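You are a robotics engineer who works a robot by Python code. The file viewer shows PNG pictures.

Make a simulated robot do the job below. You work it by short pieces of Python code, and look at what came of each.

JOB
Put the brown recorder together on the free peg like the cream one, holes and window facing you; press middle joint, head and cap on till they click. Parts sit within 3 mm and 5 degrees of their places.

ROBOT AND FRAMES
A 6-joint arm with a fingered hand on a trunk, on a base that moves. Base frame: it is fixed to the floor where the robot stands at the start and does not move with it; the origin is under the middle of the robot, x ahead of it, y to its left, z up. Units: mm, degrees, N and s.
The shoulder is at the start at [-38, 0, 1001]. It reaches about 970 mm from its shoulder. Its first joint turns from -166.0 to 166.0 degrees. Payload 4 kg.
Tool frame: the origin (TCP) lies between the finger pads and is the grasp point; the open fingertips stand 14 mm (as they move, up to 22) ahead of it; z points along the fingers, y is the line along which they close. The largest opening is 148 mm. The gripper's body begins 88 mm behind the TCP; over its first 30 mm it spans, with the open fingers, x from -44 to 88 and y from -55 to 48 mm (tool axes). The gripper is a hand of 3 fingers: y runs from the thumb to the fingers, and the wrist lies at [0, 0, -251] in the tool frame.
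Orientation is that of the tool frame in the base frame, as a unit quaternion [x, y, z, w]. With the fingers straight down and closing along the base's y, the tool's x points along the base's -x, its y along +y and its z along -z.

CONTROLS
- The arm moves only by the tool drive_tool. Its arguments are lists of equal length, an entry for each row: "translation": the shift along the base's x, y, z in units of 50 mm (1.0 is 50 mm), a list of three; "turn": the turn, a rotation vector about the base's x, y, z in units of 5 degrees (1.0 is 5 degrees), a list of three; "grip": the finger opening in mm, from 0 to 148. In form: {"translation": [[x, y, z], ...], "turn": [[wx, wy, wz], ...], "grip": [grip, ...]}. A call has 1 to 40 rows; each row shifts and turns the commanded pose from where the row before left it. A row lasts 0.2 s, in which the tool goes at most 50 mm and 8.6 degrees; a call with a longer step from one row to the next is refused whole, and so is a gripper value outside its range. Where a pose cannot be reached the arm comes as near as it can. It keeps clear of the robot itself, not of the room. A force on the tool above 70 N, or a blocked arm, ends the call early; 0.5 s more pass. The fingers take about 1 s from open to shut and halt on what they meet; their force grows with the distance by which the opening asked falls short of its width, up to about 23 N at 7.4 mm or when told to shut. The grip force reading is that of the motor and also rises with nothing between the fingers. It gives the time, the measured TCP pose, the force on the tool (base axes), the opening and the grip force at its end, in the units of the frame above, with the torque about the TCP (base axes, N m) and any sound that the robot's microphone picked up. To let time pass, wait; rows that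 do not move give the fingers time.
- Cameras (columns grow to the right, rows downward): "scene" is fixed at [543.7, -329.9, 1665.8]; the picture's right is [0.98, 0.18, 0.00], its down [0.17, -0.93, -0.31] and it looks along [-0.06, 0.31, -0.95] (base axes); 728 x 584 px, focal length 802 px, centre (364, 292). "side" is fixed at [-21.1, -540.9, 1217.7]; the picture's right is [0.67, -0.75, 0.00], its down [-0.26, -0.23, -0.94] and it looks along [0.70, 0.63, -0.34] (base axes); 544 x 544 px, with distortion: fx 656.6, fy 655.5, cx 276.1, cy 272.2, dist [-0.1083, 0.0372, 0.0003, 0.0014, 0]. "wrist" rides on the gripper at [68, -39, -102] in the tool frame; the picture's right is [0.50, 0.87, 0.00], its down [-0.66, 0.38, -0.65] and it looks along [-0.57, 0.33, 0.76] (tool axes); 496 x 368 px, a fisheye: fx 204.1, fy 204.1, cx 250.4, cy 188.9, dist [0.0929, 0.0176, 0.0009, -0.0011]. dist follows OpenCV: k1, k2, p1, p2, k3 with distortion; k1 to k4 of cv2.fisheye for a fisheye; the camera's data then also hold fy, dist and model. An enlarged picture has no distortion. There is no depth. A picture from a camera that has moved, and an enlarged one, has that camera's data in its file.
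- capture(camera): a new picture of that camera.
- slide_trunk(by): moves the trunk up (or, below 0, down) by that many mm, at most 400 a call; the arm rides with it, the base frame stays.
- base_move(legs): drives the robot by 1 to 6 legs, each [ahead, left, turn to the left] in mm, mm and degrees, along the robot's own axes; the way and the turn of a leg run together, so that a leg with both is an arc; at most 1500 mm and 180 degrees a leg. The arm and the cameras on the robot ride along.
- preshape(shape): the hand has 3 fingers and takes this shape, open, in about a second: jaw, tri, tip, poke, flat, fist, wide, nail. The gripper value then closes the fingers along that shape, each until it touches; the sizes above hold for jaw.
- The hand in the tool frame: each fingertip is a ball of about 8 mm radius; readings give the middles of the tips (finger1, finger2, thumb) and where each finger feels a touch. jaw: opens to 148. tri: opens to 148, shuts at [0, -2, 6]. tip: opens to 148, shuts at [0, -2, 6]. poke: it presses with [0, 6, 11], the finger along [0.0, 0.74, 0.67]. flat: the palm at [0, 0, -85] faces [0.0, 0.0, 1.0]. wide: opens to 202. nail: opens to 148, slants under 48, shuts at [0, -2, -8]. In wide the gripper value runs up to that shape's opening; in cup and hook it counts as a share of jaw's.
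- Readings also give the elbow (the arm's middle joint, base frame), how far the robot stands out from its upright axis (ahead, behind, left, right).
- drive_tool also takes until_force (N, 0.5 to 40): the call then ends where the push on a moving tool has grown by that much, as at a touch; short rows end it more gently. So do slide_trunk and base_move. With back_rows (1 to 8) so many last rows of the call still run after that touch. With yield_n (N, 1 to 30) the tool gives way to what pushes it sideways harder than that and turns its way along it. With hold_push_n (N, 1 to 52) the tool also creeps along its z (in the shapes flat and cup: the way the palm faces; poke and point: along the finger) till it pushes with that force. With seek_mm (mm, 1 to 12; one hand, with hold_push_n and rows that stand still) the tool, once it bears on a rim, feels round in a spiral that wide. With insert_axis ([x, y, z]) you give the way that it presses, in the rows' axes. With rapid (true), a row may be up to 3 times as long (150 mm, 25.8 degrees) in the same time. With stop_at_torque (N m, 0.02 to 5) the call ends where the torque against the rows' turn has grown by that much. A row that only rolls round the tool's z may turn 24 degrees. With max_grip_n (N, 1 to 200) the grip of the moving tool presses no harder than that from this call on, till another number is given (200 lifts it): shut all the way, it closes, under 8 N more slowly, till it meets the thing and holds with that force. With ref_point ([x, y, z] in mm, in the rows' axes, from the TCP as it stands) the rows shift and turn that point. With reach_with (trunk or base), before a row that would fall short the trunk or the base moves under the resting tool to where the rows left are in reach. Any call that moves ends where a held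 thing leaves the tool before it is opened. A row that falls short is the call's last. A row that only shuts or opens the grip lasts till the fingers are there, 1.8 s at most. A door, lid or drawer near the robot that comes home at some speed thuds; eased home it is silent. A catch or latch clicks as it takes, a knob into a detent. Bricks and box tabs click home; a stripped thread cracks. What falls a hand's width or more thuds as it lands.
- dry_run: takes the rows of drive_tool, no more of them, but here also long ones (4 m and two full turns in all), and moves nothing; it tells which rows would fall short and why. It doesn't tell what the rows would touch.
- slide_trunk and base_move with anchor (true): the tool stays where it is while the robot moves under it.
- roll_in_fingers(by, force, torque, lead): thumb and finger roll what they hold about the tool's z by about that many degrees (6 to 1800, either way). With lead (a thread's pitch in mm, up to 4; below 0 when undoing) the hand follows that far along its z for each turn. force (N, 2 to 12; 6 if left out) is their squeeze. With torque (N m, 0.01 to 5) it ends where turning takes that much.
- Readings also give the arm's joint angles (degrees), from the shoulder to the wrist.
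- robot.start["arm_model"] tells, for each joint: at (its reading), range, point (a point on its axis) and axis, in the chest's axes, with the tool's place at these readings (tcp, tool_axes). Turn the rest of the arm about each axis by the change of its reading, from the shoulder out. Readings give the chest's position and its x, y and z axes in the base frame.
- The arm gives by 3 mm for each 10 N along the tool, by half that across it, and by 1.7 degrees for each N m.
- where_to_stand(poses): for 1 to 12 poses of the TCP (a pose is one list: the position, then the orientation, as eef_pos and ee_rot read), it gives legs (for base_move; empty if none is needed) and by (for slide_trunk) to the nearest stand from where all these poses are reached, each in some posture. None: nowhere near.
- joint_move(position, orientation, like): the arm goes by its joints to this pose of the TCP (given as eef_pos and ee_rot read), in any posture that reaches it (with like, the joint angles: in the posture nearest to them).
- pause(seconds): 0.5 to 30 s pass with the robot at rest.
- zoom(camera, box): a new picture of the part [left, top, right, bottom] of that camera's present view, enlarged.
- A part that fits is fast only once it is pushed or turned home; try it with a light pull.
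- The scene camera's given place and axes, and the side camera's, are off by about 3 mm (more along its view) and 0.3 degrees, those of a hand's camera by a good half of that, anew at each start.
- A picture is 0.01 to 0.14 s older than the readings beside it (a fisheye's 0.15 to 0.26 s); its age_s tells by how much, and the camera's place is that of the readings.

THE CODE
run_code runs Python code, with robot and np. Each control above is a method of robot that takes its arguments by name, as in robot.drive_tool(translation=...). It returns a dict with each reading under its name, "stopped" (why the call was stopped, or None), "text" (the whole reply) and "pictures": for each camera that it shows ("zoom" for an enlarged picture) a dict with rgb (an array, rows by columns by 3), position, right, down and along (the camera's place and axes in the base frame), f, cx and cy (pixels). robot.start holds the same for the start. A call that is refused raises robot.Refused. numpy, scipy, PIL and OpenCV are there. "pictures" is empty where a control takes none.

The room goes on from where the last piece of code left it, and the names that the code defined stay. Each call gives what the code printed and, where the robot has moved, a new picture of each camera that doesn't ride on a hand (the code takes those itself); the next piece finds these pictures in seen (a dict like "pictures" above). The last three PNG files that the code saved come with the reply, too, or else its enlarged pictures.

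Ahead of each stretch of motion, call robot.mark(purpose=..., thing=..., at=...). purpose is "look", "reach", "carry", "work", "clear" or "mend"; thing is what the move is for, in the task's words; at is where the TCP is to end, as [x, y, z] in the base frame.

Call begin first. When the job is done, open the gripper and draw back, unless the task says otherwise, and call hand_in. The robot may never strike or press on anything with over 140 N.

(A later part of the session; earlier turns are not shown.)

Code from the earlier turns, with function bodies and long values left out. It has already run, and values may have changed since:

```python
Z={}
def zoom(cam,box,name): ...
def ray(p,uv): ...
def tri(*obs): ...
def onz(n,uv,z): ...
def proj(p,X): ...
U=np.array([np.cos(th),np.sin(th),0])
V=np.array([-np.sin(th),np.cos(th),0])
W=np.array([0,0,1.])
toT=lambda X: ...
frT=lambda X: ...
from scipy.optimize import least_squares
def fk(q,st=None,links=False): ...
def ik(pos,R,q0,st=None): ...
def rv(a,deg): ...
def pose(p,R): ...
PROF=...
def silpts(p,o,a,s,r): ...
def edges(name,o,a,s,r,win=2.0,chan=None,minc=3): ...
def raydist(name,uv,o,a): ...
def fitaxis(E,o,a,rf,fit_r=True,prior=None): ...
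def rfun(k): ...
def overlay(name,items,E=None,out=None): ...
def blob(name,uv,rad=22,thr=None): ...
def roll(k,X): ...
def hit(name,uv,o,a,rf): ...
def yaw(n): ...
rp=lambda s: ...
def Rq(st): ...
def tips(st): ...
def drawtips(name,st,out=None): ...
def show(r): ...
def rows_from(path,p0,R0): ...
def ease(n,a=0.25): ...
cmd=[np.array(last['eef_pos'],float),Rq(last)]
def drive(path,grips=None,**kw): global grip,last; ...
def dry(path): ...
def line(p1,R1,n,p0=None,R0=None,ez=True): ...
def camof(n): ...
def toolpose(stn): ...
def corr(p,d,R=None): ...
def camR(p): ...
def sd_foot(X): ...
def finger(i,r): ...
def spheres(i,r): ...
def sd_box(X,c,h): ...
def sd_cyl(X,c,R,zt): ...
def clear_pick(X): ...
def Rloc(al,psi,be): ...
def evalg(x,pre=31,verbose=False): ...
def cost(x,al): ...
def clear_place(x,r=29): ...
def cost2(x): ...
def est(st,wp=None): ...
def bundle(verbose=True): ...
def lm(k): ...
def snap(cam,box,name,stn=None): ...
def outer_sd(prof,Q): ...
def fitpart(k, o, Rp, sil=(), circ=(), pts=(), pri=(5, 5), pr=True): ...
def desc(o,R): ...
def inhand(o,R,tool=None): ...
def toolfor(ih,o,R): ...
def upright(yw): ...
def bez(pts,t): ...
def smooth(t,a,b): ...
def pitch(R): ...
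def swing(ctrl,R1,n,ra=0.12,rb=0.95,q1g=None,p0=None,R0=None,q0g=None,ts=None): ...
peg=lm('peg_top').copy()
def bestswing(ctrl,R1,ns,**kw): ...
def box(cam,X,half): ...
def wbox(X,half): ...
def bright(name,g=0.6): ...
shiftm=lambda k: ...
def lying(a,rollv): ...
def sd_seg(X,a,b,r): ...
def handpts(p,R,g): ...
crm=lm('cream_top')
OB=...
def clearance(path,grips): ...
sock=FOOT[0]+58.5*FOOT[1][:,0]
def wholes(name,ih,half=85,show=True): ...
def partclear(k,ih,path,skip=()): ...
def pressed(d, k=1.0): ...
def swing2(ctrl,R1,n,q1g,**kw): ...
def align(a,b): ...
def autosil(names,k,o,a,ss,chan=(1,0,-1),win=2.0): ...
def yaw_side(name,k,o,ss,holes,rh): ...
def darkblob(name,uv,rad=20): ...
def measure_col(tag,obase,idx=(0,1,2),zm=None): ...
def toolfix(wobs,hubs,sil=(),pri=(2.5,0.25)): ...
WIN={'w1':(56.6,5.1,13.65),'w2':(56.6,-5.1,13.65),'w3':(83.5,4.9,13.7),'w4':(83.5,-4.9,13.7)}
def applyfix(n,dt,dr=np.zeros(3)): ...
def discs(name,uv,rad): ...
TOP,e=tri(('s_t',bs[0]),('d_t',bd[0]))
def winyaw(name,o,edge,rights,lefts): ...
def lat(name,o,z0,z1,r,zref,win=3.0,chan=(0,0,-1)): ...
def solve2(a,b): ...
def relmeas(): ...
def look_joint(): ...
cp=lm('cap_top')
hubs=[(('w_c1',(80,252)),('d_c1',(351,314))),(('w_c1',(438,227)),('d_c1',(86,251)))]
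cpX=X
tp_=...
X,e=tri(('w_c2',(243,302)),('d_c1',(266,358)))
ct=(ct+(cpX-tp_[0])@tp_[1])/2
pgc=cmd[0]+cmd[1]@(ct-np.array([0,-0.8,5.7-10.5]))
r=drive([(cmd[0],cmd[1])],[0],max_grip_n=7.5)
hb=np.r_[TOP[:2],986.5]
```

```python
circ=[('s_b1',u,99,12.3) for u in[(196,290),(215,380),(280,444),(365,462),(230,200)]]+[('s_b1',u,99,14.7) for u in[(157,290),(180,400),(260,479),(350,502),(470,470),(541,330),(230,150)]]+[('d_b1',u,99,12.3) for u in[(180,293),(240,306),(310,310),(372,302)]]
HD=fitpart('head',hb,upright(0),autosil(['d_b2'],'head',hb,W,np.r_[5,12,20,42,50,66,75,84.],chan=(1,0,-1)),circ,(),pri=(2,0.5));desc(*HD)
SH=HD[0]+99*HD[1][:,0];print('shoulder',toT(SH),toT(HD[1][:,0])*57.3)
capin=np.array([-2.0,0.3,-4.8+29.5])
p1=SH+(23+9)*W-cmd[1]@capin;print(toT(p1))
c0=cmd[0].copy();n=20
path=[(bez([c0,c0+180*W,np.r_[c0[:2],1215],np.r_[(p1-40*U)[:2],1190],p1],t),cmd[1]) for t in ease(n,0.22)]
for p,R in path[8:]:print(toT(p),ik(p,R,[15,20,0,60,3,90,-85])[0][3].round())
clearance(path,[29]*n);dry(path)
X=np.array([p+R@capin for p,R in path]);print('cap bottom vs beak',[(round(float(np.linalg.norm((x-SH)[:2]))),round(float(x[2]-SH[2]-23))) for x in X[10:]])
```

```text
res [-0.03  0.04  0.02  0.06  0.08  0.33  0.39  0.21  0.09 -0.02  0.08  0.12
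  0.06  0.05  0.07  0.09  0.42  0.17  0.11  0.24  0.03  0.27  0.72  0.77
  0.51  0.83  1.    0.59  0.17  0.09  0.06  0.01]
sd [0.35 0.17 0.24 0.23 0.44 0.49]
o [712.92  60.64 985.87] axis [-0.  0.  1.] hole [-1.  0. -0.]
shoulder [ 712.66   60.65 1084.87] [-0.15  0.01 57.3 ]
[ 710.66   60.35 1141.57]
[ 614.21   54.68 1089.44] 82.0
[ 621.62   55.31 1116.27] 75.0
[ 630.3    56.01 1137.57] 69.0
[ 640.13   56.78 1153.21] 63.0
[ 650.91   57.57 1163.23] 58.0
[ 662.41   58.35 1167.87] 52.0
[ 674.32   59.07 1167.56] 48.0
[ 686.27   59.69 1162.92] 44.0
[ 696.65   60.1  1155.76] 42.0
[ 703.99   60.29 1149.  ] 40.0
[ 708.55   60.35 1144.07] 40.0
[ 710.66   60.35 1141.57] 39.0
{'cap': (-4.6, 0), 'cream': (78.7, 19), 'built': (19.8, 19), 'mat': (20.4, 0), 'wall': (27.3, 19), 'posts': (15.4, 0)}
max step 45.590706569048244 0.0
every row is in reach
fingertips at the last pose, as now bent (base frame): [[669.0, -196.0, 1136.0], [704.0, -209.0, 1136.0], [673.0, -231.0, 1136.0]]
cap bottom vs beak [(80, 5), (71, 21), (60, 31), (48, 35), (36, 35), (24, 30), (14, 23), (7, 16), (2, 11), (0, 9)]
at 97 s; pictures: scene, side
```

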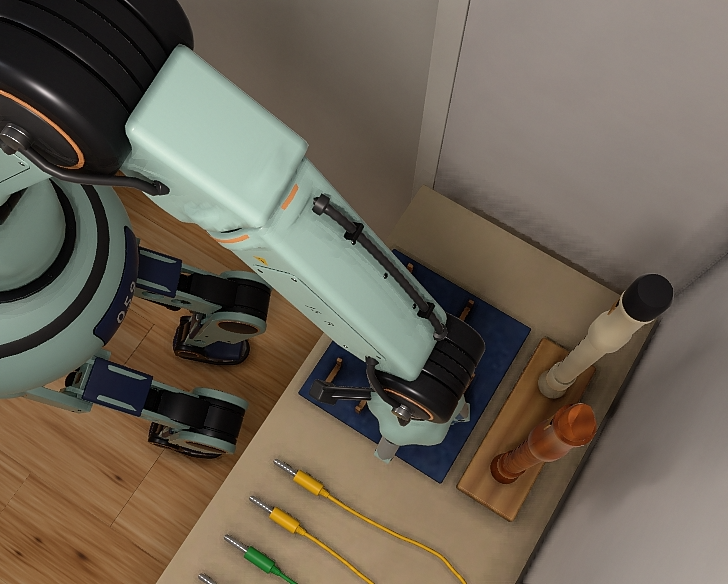

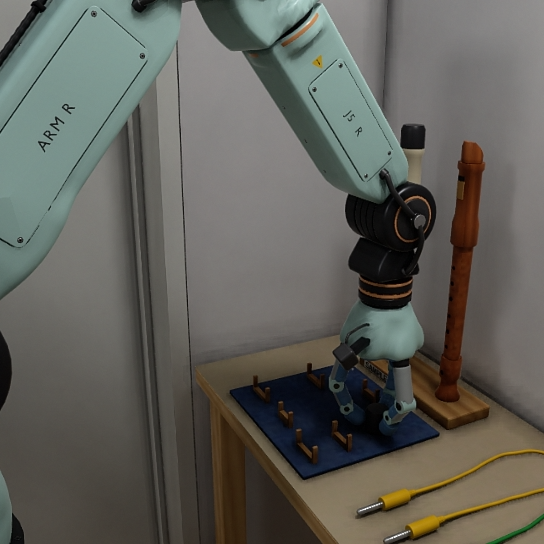

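```python
path=[(bez([c0,c0+180*W,np.r_[c0[:2],1215],np.r_[(p1-40*U)[:2],1190],p1],t),cmd[1]) for t in ease(22,0.22)]
robot.mark(purpose='carry',thing='cap',at=[float(x) for x in p1-32*W])
r=drive(path,max_grip_n=13);print(r['fingertips'],r.get('touch'),r['joint angles'])
def lookcap():
    snap('side',box('side',SH+28*W,34),'d_k');bright('d_k')
    snap('wrist',[205,95,295,215],'w_k');bright('w_k',0.5)
    print('tool est - cmd',toT(Z['w_k']['tool'][0]-cmd[0]))
lookcap()
```

```text
t 102.0 pos T [ 711.1    58.86 1141.7 ] F T [ 0.52 -0.22  0.  ] Tq [0.01 0.03 0.02] w 29.3 13.1 stopped None
  err T [ 0.44 -1.5   0.13] [ 0.11  0.02 -0.05]
[[16.4, 10.0, 4.9], [-19.0, 11.4, 4.7], [-0.3, -19.7, 5.0]] [[11.8, 7.8, 5.3], [-14.5, 8.4, 4.4], [1.4, -14.3, 5.2]] [17.5, 26.1, 0.0, 39.8, 3.6, 103.2, -84.2]
tool est - cmd [ 0.37 -0.82  0.57]
at 102 s; pictures: scene, side, d_k.png, w_k.png
```

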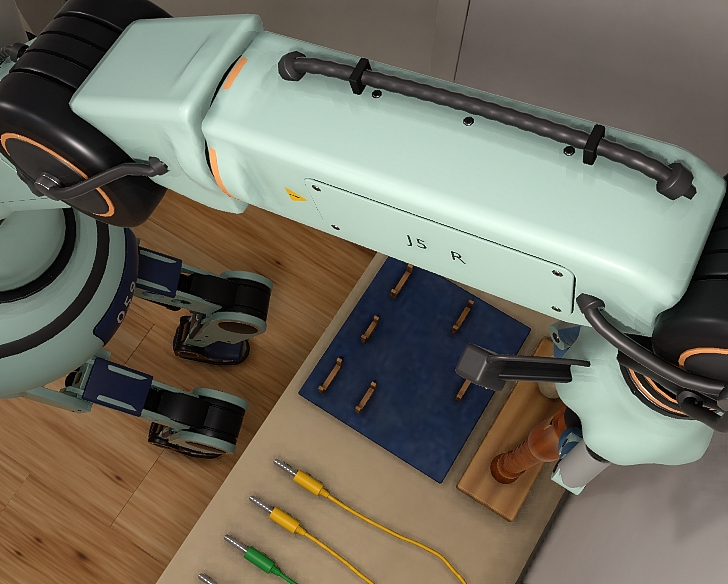

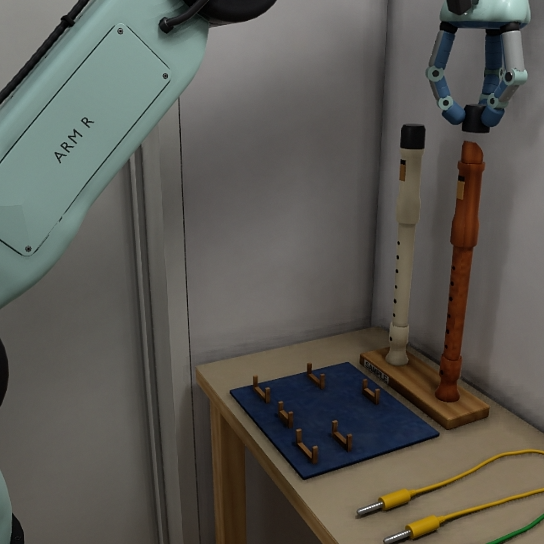

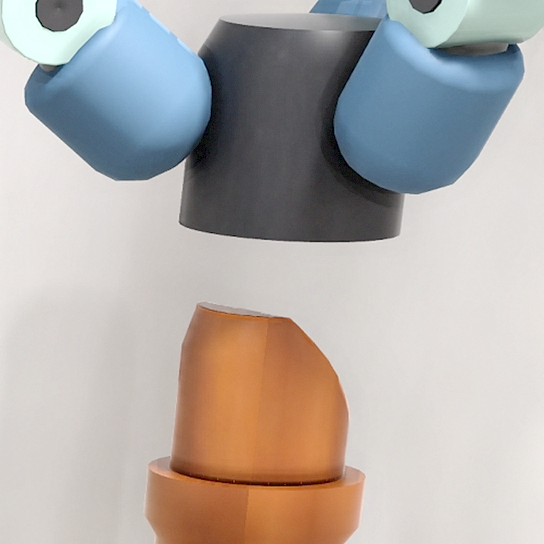

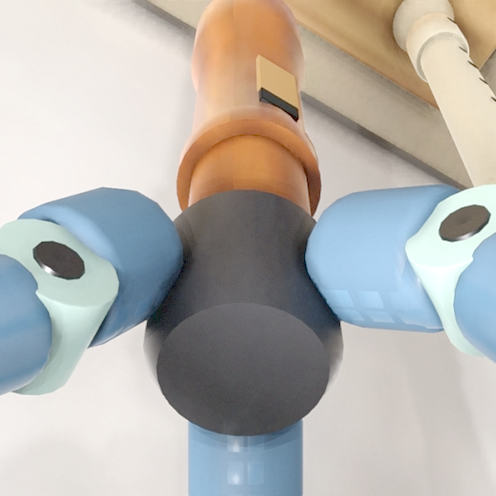

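```python
HO,HR=HD[0],upright(0)
def headfix(name,pts,circ,sil):
    orig=Z[name];p0,R0=orig['tool']
    def setc(x):
        Z[name]=orig;applyfix(name,x[:3],x[3:])
    t=np.linspace(0,2*np.pi,720)
    def f(x):
        setc(x);res=[]
        for uv,xl in pts:
            X=HO+HR@np.array(xl);res+=list((proj(Z[name],X)[0]-uv)*np.linalg.norm(X-Z[name]['position'])/Z[name]['f']/0.5)
        for uv,s0,r0 in circ:
            c,d=ray(Z[name],uv);Q=c+d*(HO[2]+s0-c[2])/d[2];res.append((np.linalg.norm((Q-SH)[:2])-r0)/0.25)
        for uv,r0 in sil: res.append((abs(raydist(name,uv,SH,W))-r0)/0.2)
        return np.r_[res,x[:3]/[2,2,0.8],x[3:]/0.2]
    r=least_squares(f,np.zeros(6),loss='soft_l1');setc(r.x);print('res',r.fun[:-6],'fix',toT(r.x[:3]),toT(r.x[3:]))
headfix('w_k',[((295,76),WIN['w1']),((256,55),WIN['w2']),((259,97),WIN['w4']),((298,118),WIN['w3'])],
 [((247,135),99,12.3),((205,155),99,12.3),((290,153),99,12.3),((245,120),99,15.1),((195,145),99,15.1),((305,148),99,15.1)],[((177,185),15.3),((321,185),15.3),((192,65),15.9),((303,62),15.9)])
PROF['cap']=[(0,15.45),(24.7,15.45),(29.2,12.9)]
oc0=SH+33*W
silC=[('d_k',u) for u in[(180,220),(185,165),(400,230),(403,200),(199,53)]]+[('w_k',u) for u in[(145,340),(342,340),(176,218),(313,218)]]
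circC=[('w_k',u,29.2,12.9) for u in[(157,372),(243,303),(329,372),(243,437),(180,325),(305,415)]]+[('w_k',(243,190),0,15.45),('d_k',(290,241),0,15.45),('d_k',(220,236),0,15.45),('d_k',(360,240),0,15.45),('d_k',(300,31),29.2,12.9),('d_k',(300,14),29.2,12.9),('d_k',(220,19),29.2,12.9)]
CP=fitpart('cap',oc0,upright(0),silC,circC,(),pri=(4,3));print('cap bottom - shoulder',toT(CP[0]-SH),'lean',toT(CP[1][:,0])*57.3)
lat('d_k',SH,1087,1096,12.3,1095);print([round(float(raydist('d_k',u,SH,W)),2) for u in[(180,220),(185,165),(400,230),(403,200)]])
overlay('d_k',[('cap',CP[0],CP[1][:,0]),('head',HO,W)]);overlay('w_k',[('cap',CP[0],CP[1][:,0]),('head',HO,W)])
```

```text
res [-0.76  0.57  0.99  0.27  0.54  0.29  0.17  0.92  0.11 -0.87 -1.09  1.41
 -0.43 -0.36 -0.68  0.05 -0.78 -1.67] fix [-1.63 -1.13  0.48] [ 0.08  0.07 -0.04]
res [-0.39 -0.28  0.06 -0.01  0.3   0.05  0.14 -0.1   0.24  0.29  0.32  0.21
  0.62  0.22  0.27  0.07  1.19  0.6   0.15  0.17  2.21  1.73]
sd [0.24 0.11 0.24 0.5  0.67 2.81]
cap bottom - shoulder [-0.97 -1.82 33.26] lean [ 1.01  0.91 57.28]
d_k centre 0.11 lean 0.32 r 12.2 n 28 res 0.02
[14.56, 14.65, -16.09, -16.02]
at 102 s; pictures: ov_d_k.png, ov_w_k.png
```

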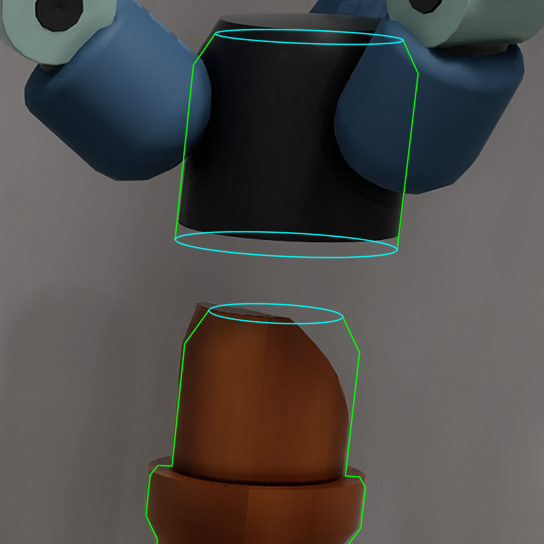

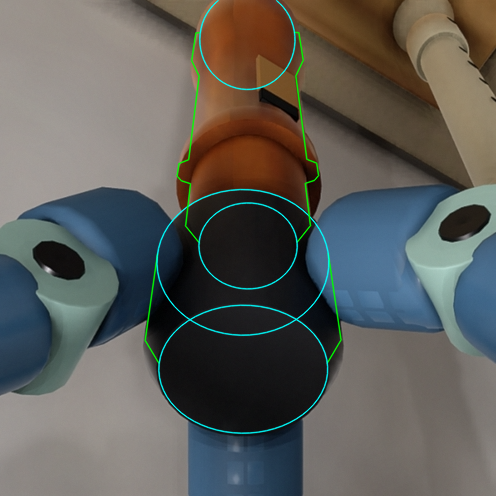

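```python
CP=fitpart('cap',SH+35.4*W-1.5*V-1.5*U,upright(0),silC,circC,(),pri=(4,2));print('cap bottom - shoulder',toT(CP[0]-SH),'lean',toT(CP[1][:,0])*57.3)
overlay('d_k',[('cap',CP[0],CP[1][:,0]),('head',HO,W)]);overlay('w_k',[('cap',CP[0],CP[1][:,0]),('head',HO,W)])
print('in tool',(CP[0]-Z['w_k']['tool'][0])@Z['w_k']['tool'][1],CP[1][:,0]@Z['w_k']['tool'][1]*57.3)
```

```text
res [-0.35 -0.35 -0.03 -0.05 -0.88 -0.43  0.02 -0.35  0.44  0.17  0.25  0.06
  0.06  0.07  0.16  0.09  0.15  0.16  0.17  0.4   0.16  0.32]
sd [0.2  0.13 0.17 0.49 0.63 1.49]
cap bottom - shoulder [-1.69 -2.7  35.62] lean [-0.09  0.9  57.29]
in tool [-1.57 -0.54 22.13] [  0.08   1.12 -57.29]
at 102 s; pictures: ov_d_k.png, ov_w_k.png
```

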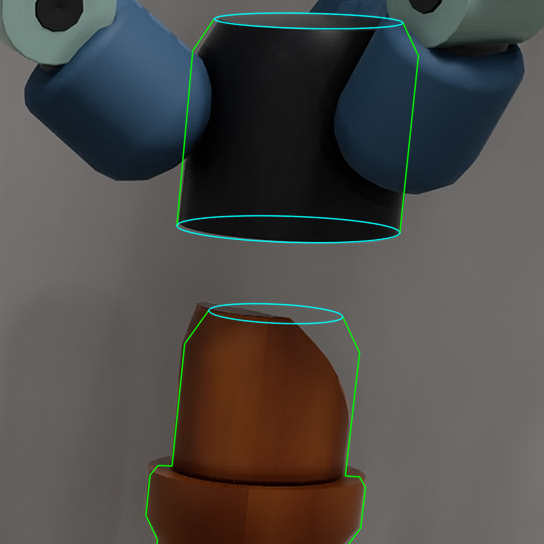

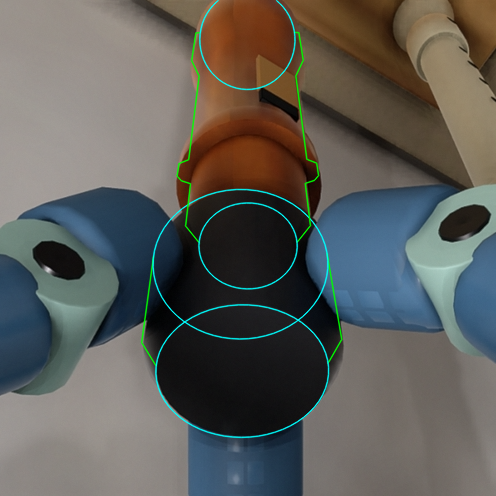

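```python
r=drive(line(cmd[0]+1.6*U+2.4*V-10*W,cmd[1],3),until_force=4);print(r['fingertips'])
lookcap()
```

```text
t 103.0 pos T [ 713.18   61.97 1130.1 ] F T [-0.67  0.59 -0.3 ] Tq [-0.01 -0.    0.02] w 29.3 13.5 stopped None
  err T [ 0.92 -0.78 -1.47] [ 0.11  0.02 -0.05]
[[16.4, 10.0, 4.9], [-19.0, 11.4, 4.7], [-0.3, -19.7, 5.0]]
tool est - cmd [ 0.12 -0.74 -1.53]
at 103 s; pictures: scene, side, d_k.png, w_k.png
```

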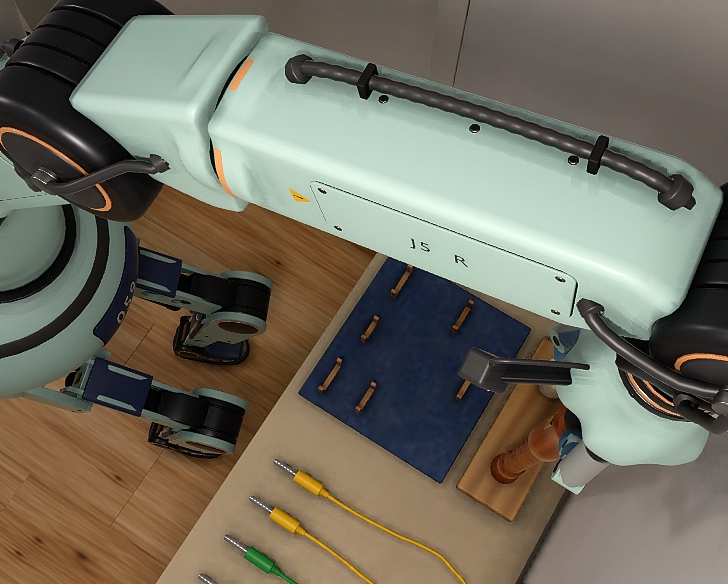

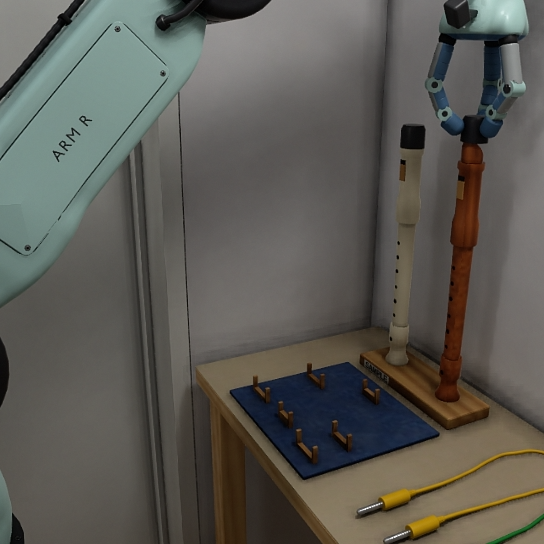

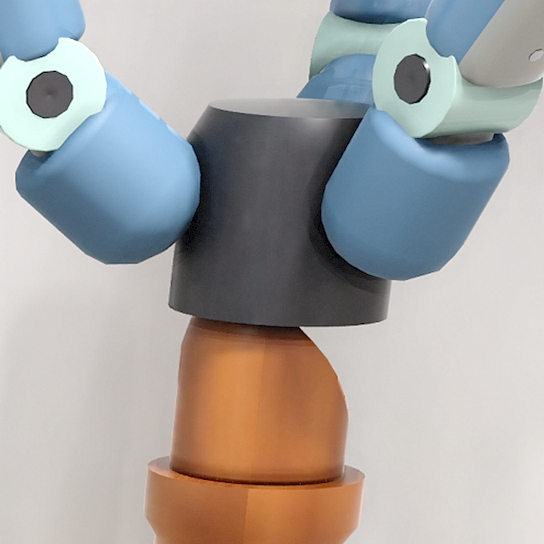

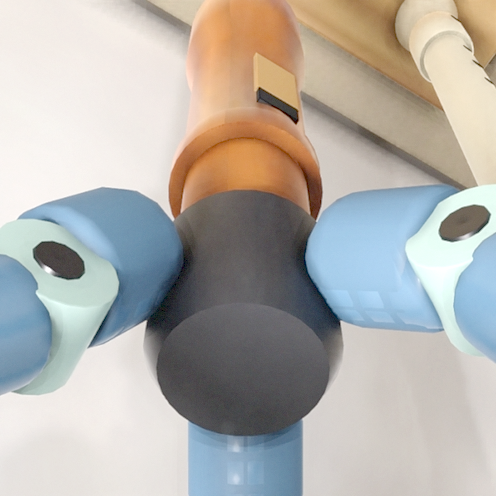

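```python
headfix('w_k',[((295,75),WIN['w1']),((254,53),WIN['w2']),((257,97),WIN['w4']),((298,120),WIN['w3'])],
 [((245,138),99,12.3),((200,157),99,12.3),((290,157),99,12.3),((244,121),99,15.1),((190,145),99,15.1),((305,150),99,15.1)],[((168,195),15.3),((323,195),15.3),((187,65),15.9),((304,62),15.9)])
silC=[('d_k',u) for u in[(169,303),(174,250),(387,316),(391,283)]]+[('w_k',u) for u in[(145,340),(342,340),(176,218),(313,218)]]
circC=[('w_k',u,29.2,12.9) for u in[(157,372),(243,303),(329,372),(243,437),(180,325),(305,415)]]+[('w_k',(243,190),0,15.45),('d_k',(280,326),0,15.45),('d_k',(210,320),0,15.45),('d_k',(350,325),0,15.45),('d_k',(290,117),29.2,12.9),('d_k',(290,98),29.2,12.9),('d_k',(209,104),29.2,12.9)]
CP=fitpart('cap',SH+23.8*W,CP[1],silC,circC,(),pri=(4,1));dd_=toT(CP[0]-SH);print('cap bottom - shoulder',dd_,'lean',toT(CP[1][:,0])*57.3)
if np.linalg.norm(dd_[:2])<1.3:
    p0_=cmd[0]-frT([dd_[0],dd_[1],0])*0.7
    Rc=align(CP[1][:,0],W);p0_=p0_+(Rc@(cmd[0]-CP[0])-(cmd[0]-CP[0]));R_=Rc@cmd[1]
    path=[(p0_-d*W,R_) for d in(1,3,6,9.5,13,16.5,19.5,22,24)]
    r=drive(path,until_force=6,max_grip_n=17);print(r['text'])
    lookcap()
```

```text
res [-0.71  0.52  0.82  0.06  0.3   0.29  0.26  0.67 -0.12 -0.67 -0.84  1.81
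  0.04  0.05 -0.98 -0.36 -1.51 -1.55] fix [ 0.43 -0.78  1.23] [ 0.01  0.05 -0.03]
res [ 0.04  0.16 -0.25 -0.27  0.01 -0.19  0.11 -0.04  0.24  0.03  0.06  0.35
  0.02  0.07  0.09  0.08  0.09  0.24  0.18  0.13  0.15]
sd [0.2  0.1  0.16 0.37 0.44 0.73]
cap bottom - shoulder [ 1.78  1.13 23.07] lean [ 0.53 -0.1  57.3 ]
at 103 s; pictures: none, as the robot has not moved
```

```python
p0_=cmd[0]-frT([dd_[0],dd_[1],0])*0.75;R_=cmd[1]
path=[(p0_-d*W,R_) for d in(0.7,2.2,4.5,7.5,11,14.5,17.5,20.5,23)]
r=drive(path,until_force=6,max_grip_n=17);print(r['text'])
lookcap()
lat('d_k',SH,1078.5,1083.5,15.3,1082,win=4);
```

```text
t 105.2 pos T [ 711.22   61.5  1108.3 ] F T [ 0.39 -0.7  -0.6 ] Tq [-0.    0.01  0.01] w 28.7 17.4 stopped None
  err T [ 0.29 -0.41 -0.27] [ 0.11  0.02 -0.05]
time: 105.2
eef_pos: [682.1, -210.6, 1108.3]
ee_rot: [0.192, 0.981, 0.001, 0.0]
wrist_force: [0.1, -0.8, -0.6]
torque: [0.0, 0.01, 0.01]
gripper_width: 28.7
gripper_force: 17.4
shape: jaw
fingertips: [[15.8, 8.9, 5.0], [-18.8, 9.7, 4.7], [-0.3, -19.7, 5.0]]
touch: [[10.8, 7.6, 4.4], [-15.2, 7.0, 5.4], [0.4, -15.1, 5.2]]
joint angles: [17.0, 23.6, 0.0, 50.0, 3.4, 95.5, -84.2]
elbow: [356.2, -119.8, 1289.4]
joints allow a turn about the tool's z of: [250.0, -80.0]
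trunk travel left (down, up): [-150.0, 167.0]
robot x, y, heading: [155.0, -65.5, -0.0]
stands out: [592.0, 316.0, 361.0, 260.0]
chest position: [86.7, -63.0, 1006.5]
chest axes: [[0.9806, 0.0015, -0.1961], [-0.0015, 1.0, 0.0], [0.1961, 0.0003, 0.9806]]
tool est - cmd [-0.15  0.35 -0.07]
d_k centre 0.08 lean 0.11 r 15.23 n 28 res 0.01
at 105 s; pictures: scene, side, d_k.png, w_k.png
```

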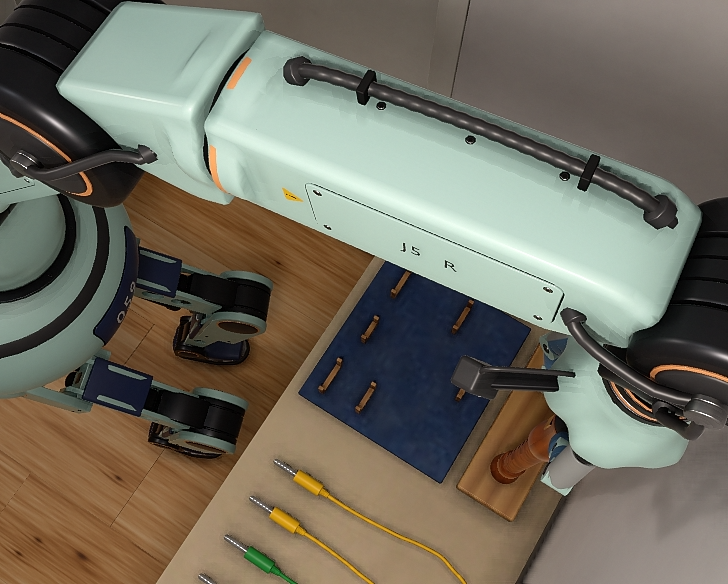

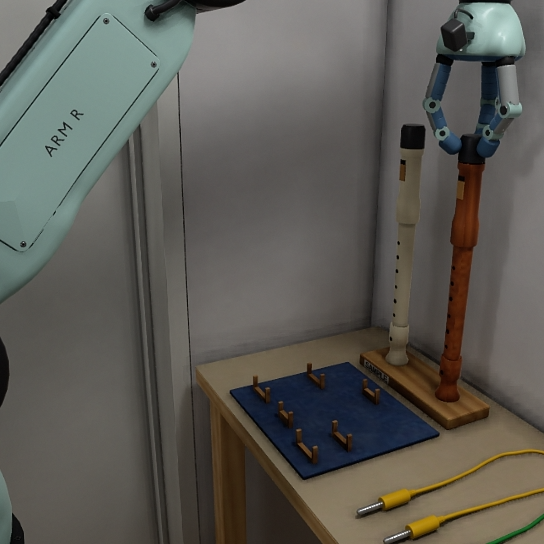

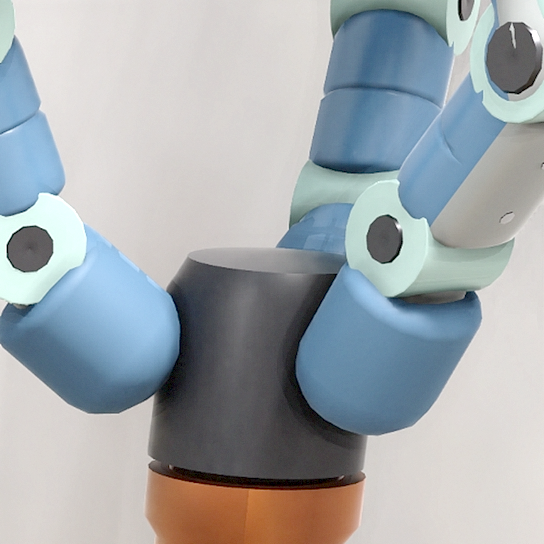

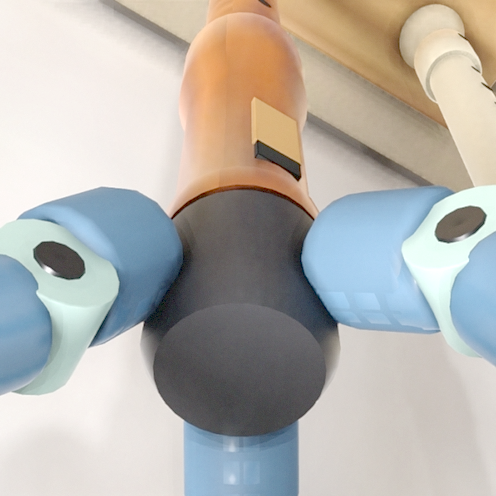

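```python
base_p=cmd[0].copy();base_R=cmd[1].copy()
robot.mark(purpose='work',thing='cap',at=[float(x) for x in base_p-1.5*W])
r=drive([(base_p-d*W,base_R) for d in np.linspace(0,10.5,8)[1:]],until_force=22);print(r['text'])
lookcap()
lat('d_k',SH,1078.5,1083.5,15.3,1082,win=4);
```

```text
t 106.8 pos T [ 709.51   61.45 1105.2 ] F T [ 0.46  0.73 16.5 ] Tq [-0.03 -0.01 -0.03] w 28.7 17.0 stopped None
  err T [-1.42 -0.46  7.13] [ 0.04 -0.23  0.06]
time: 106.8
eef_pos: [680.5, -210.0, 1105.2]
ee_rot: [0.191, 0.981, 0.0, 0.002]
wrist_force: [0.7, 0.5, 16.5]
torque: [-0.03, 0.0, -0.03]
gripper_width: 28.7
gripper_force: 17.0
shape: jaw
fingertips: [[15.8, 8.9, 5.0], [-19.2, 9.9, 3.3], [-0.3, -19.7, 5.0]]
touch: [[12.0, 6.9, 4.8], [-15.2, 7.5, 4.4], [-0.5, -14.7, 4.6]]
joint angles: [17.0, 23.0, 0.0, 51.7, 3.3, 94.2, -84.2]
elbow: [349.2, -114.7, 1290.0]
joints allow a turn about the tool's z of: [250.0, -80.0]
trunk travel left (down, up): [-150.0, 167.0]
robot x, y, heading: [155.0, -65.5, -0.0]
stands out: [590.0, 316.0, 362.0, 260.0]
chest position: [86.9, -63.9, 1007.8]
chest axes: [[0.9808, 0.0014, -0.195], [-0.0015, 1.0, -0.0003], [0.195, 0.0006, 0.9808]]
heard: snap
tool est - cmd [-1.26 -0.95  7.54]
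d_k centre 0.87 lean -0.0 r 15.27 n 28 res 0.02
at 107 s; pictures: scene, side, d_k.png, w_k.png
```

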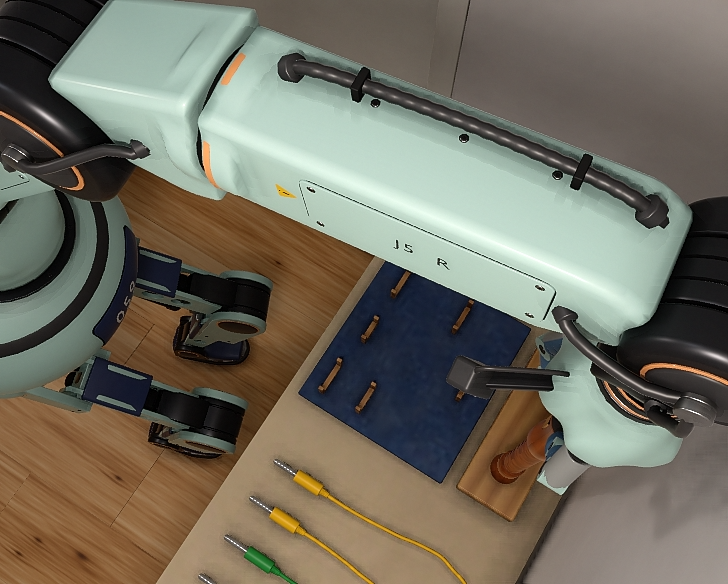

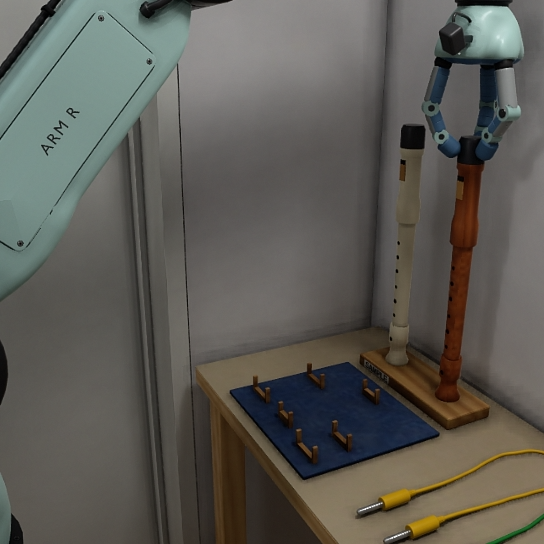

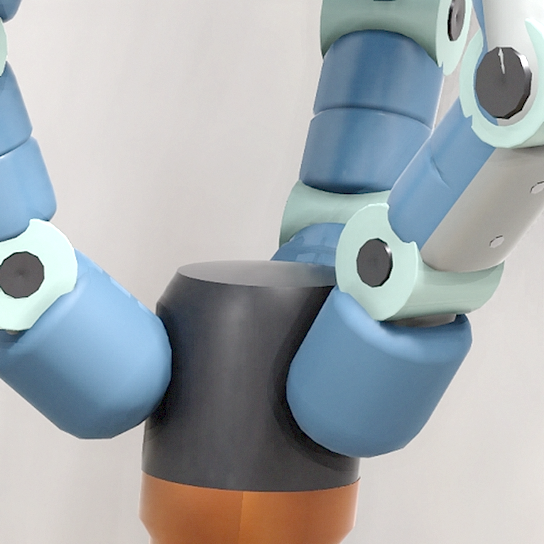

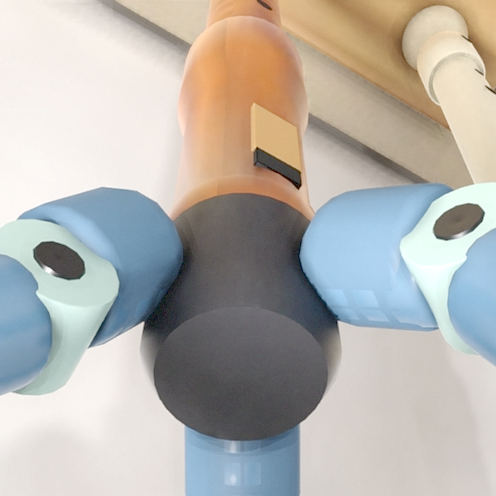

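```python
measure_col('d_y1',np.r_[sock[:2],777.9])
snap('side',box('side',np.r_[TOP[:2],986.5+72],26),'d_w1');bright('d_w1')
snap('side',box('side',np.r_[crm[:2],986.4+72],26),'d_w2');bright('d_w2')
```

```text
d_y1 lateral -0.21 lean deg 0.37 dr 0.05 yaw [0.3, 0.1, -0.0] res 0.02
d_y1 lateral -0.51 lean deg 0.12 dr 0.01 yaw [2.2] res 0.02
  hole0 - foot hole height 35.95
at 107 s; pictures: d_y1.png, d_w1.png, d_w2.png
```

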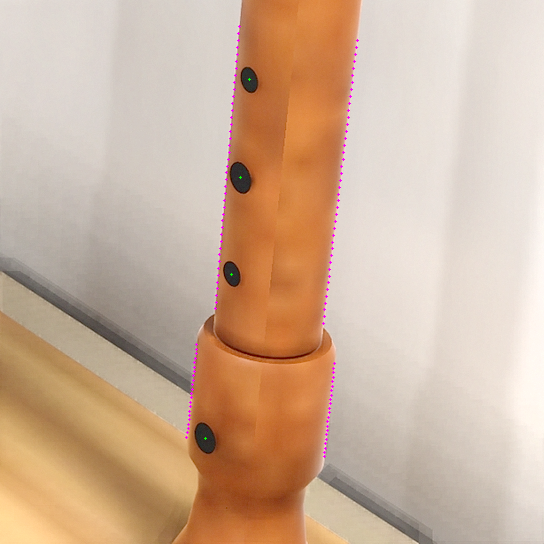

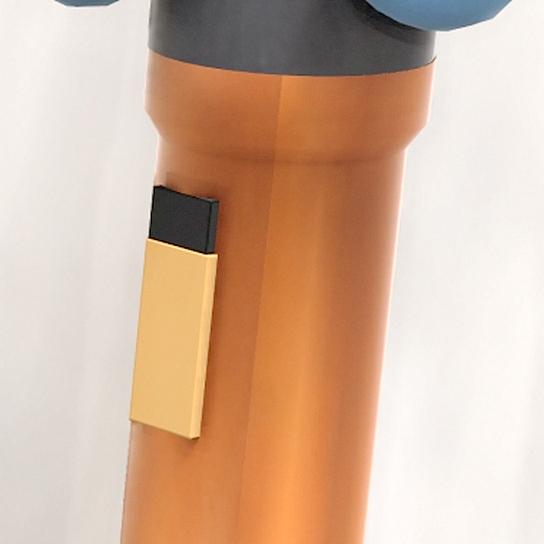

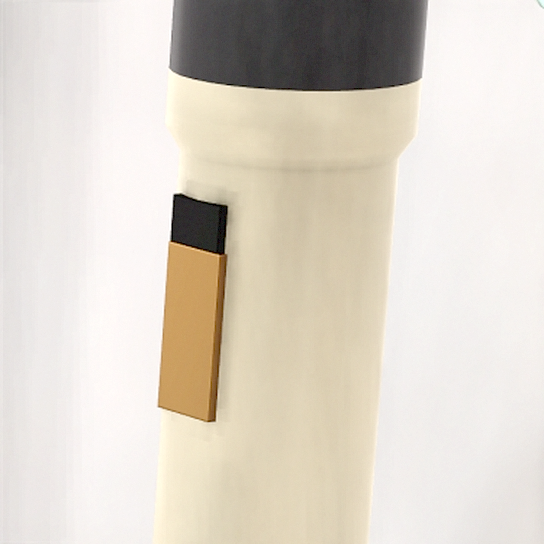

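```python
winyaw('d_w1',TOP,[(217,255),(200,437)],[(398,250),(375,430)],[(159,160),(123,510)])
winyaw('d_w2',crm,[(227,255),(214,421)],[(391,250),(376,425)],[(181,170),(158,500)])
prel=base_p-3.0*W;pup=prel+32*W;pend=frT([570,55,1140])
pathU=[(cmd[0]+(prel-cmd[0])*t,base_R) for t in(0.55,1)]
path0=[(prel,base_R)]+[(prel+(pup-prel)*t,base_R) for t in(0.2,0.55,1)]
tt=np.arange(1,10)/9
path1=[(bez([pup,pup+18*W-15*U,pend+18*W+30*U,pend],t),base_R) for t in 1-(1-tt)**1.4]
OB['built2']=lambda X:sd_cyl(X,SH[:2],15.5,1114.5);OB.pop('cap')
clearance(path0+path1,[54]*20);dry(pathU+path0+path1)
robot.mark(purpose='clear',thing='cap',at=[float(x) for x in pend])
r=drive(pathU+path0+path1,[0,0]+[54]*7+[90]*6,max_grip_n=10);print(r['text'])
measure_col('d_y1',np.r_[sock[:2],777.9])
snap('side',[330,110,530,420],'d_end');bright('d_end')
snap('scene',[440,250,700,530],'s_end')
```

```text
d_w1 dia 26.74 edge yaw 21.1 -> window yaw -1.5
d_w2 dia 26.41 edge yaw 22.0 -> window yaw -0.6
{'cream': (69.3, 0), 'built': (10.7, 0), 'mat': (326.8, 0), 'wall': (27.1, 3), 'posts': (306.1, 0), 'built2': (8.8, 1)}
max step 22.634418587352027 0.0
every row is in reach
fingertips at the last pose, as now bent (base frame): [[537.0, -149.0, 1135.0], [570.0, -161.0, 1136.0], [541.0, -182.0, 1135.0]]
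t 111.1 pos T [ 569.62   55.91 1139.3 ] F T [-0.96 -0.28 -0.3 ] Tq [-0.   -0.02 -0.01] w 88.7 0.1 stopped None
  err T [-0.38  0.91 -0.7 ] [0.11 0.02 0.09]
time: 111.1
eef_pos: [548.8, -162.5, 1139.3]
ee_rot: [0.191, 0.982, 0.001, 0.0]
wrist_force: [-1.0, 0.1, -0.3]
torque: [-0.01, -0.02, -0.01]
gripper_width: 88.7
gripper_force: 0.1
shape: jaw
fingertips: [[45.9, 25.8, 5.6], [-45.3, 26.9, 5.0], [0.1, -53.7, 5.6]]
joint angles: [16.2, -1.9, 0.0, 83.0, 3.2, 88.0, -83.8]
elbow: [211.7, -69.9, 1363.3]
joints allow a turn about the tool's z of: [250.0, -80.0]
trunk travel left (down, up): [-150.0, 167.0]
robot x, y, heading: [155.0, -65.5, -0.0]
stands out: [474.0, 316.0, 361.0, 260.0]
chest position: [87.7, -63.6, 1007.3]
chest axes: [[0.9806, 0.0015, -0.1961], [-0.0015, 1.0, 0.0], [0.1961, 0.0003, 0.9806]]
d_y1 lateral -0.29 lean deg 0.28 dr 0.04 yaw [0.5, 0.5, 0.1] res 0.02
d_y1 lateral -0.51 lean deg 0.1 dr 0.01 yaw [2.5] res 0.02
  hole0 - foot hole height 36.07
at 111 s; pictures: scene, side, d_y1.png, d_end.png, s_end.png
```

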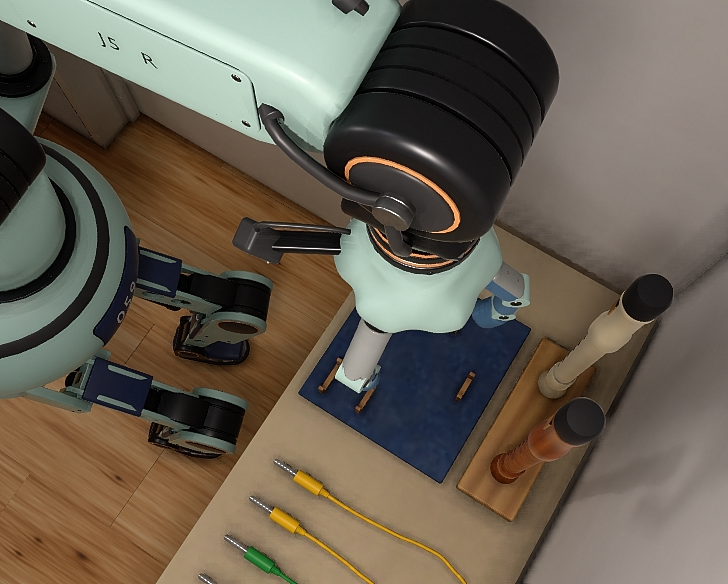

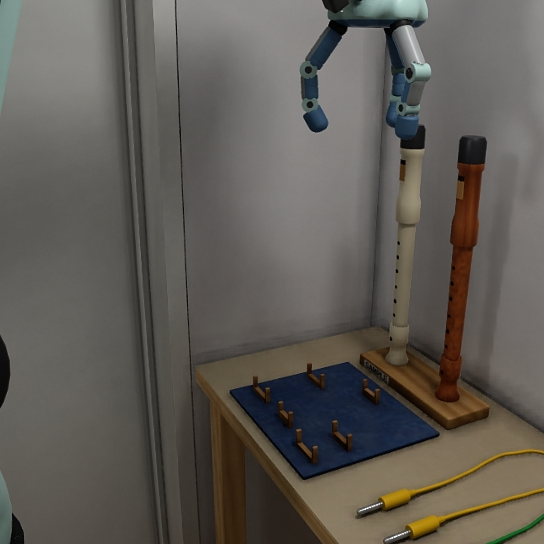

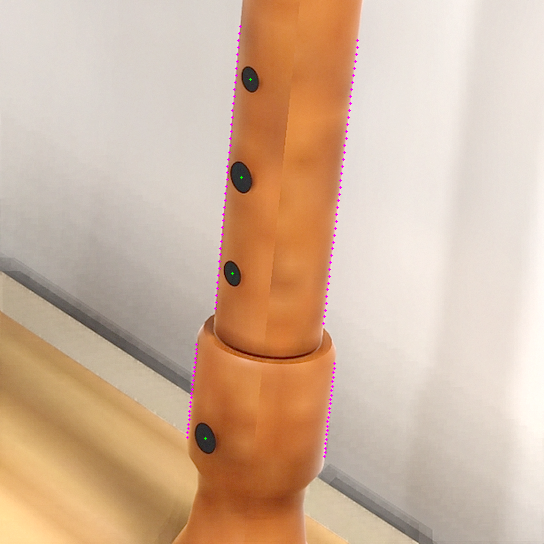

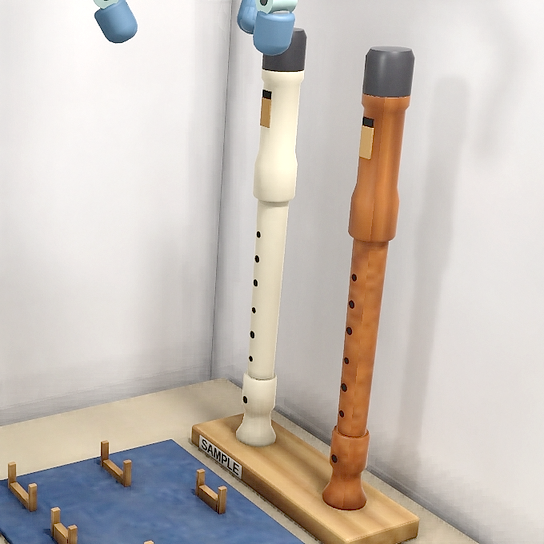

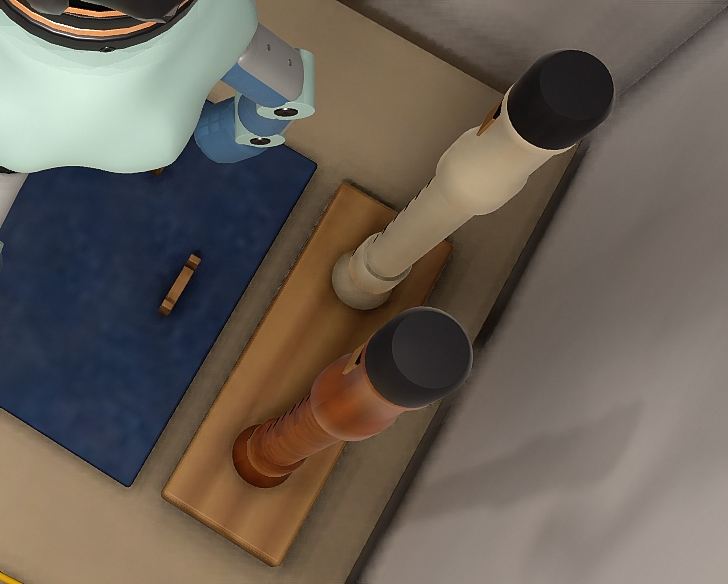

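```python
X,e=tri(('s_end',(432,349)),('d_end',(390,49)));print('brown top',toT(X),e,'peg',toT(peg))
X2,e=tri(('s_end',(577,89)),('d_top',(264,48)));print('cream top',toT(X2),e,'at start',toT(crm))
```

```text
brown top [ 712.51   61.96 1113.52] [0.26, 0.26] peg [713.45  61.32 818.49]
cream top [ 712.74  171.27 1113.14] [0.82, 0.82] at start [ 712.48  171.91 1113.24]
at 111 s; pictures: none, as the robot has not moved
```

Request:
hand_in()

```text
Handed in.
```

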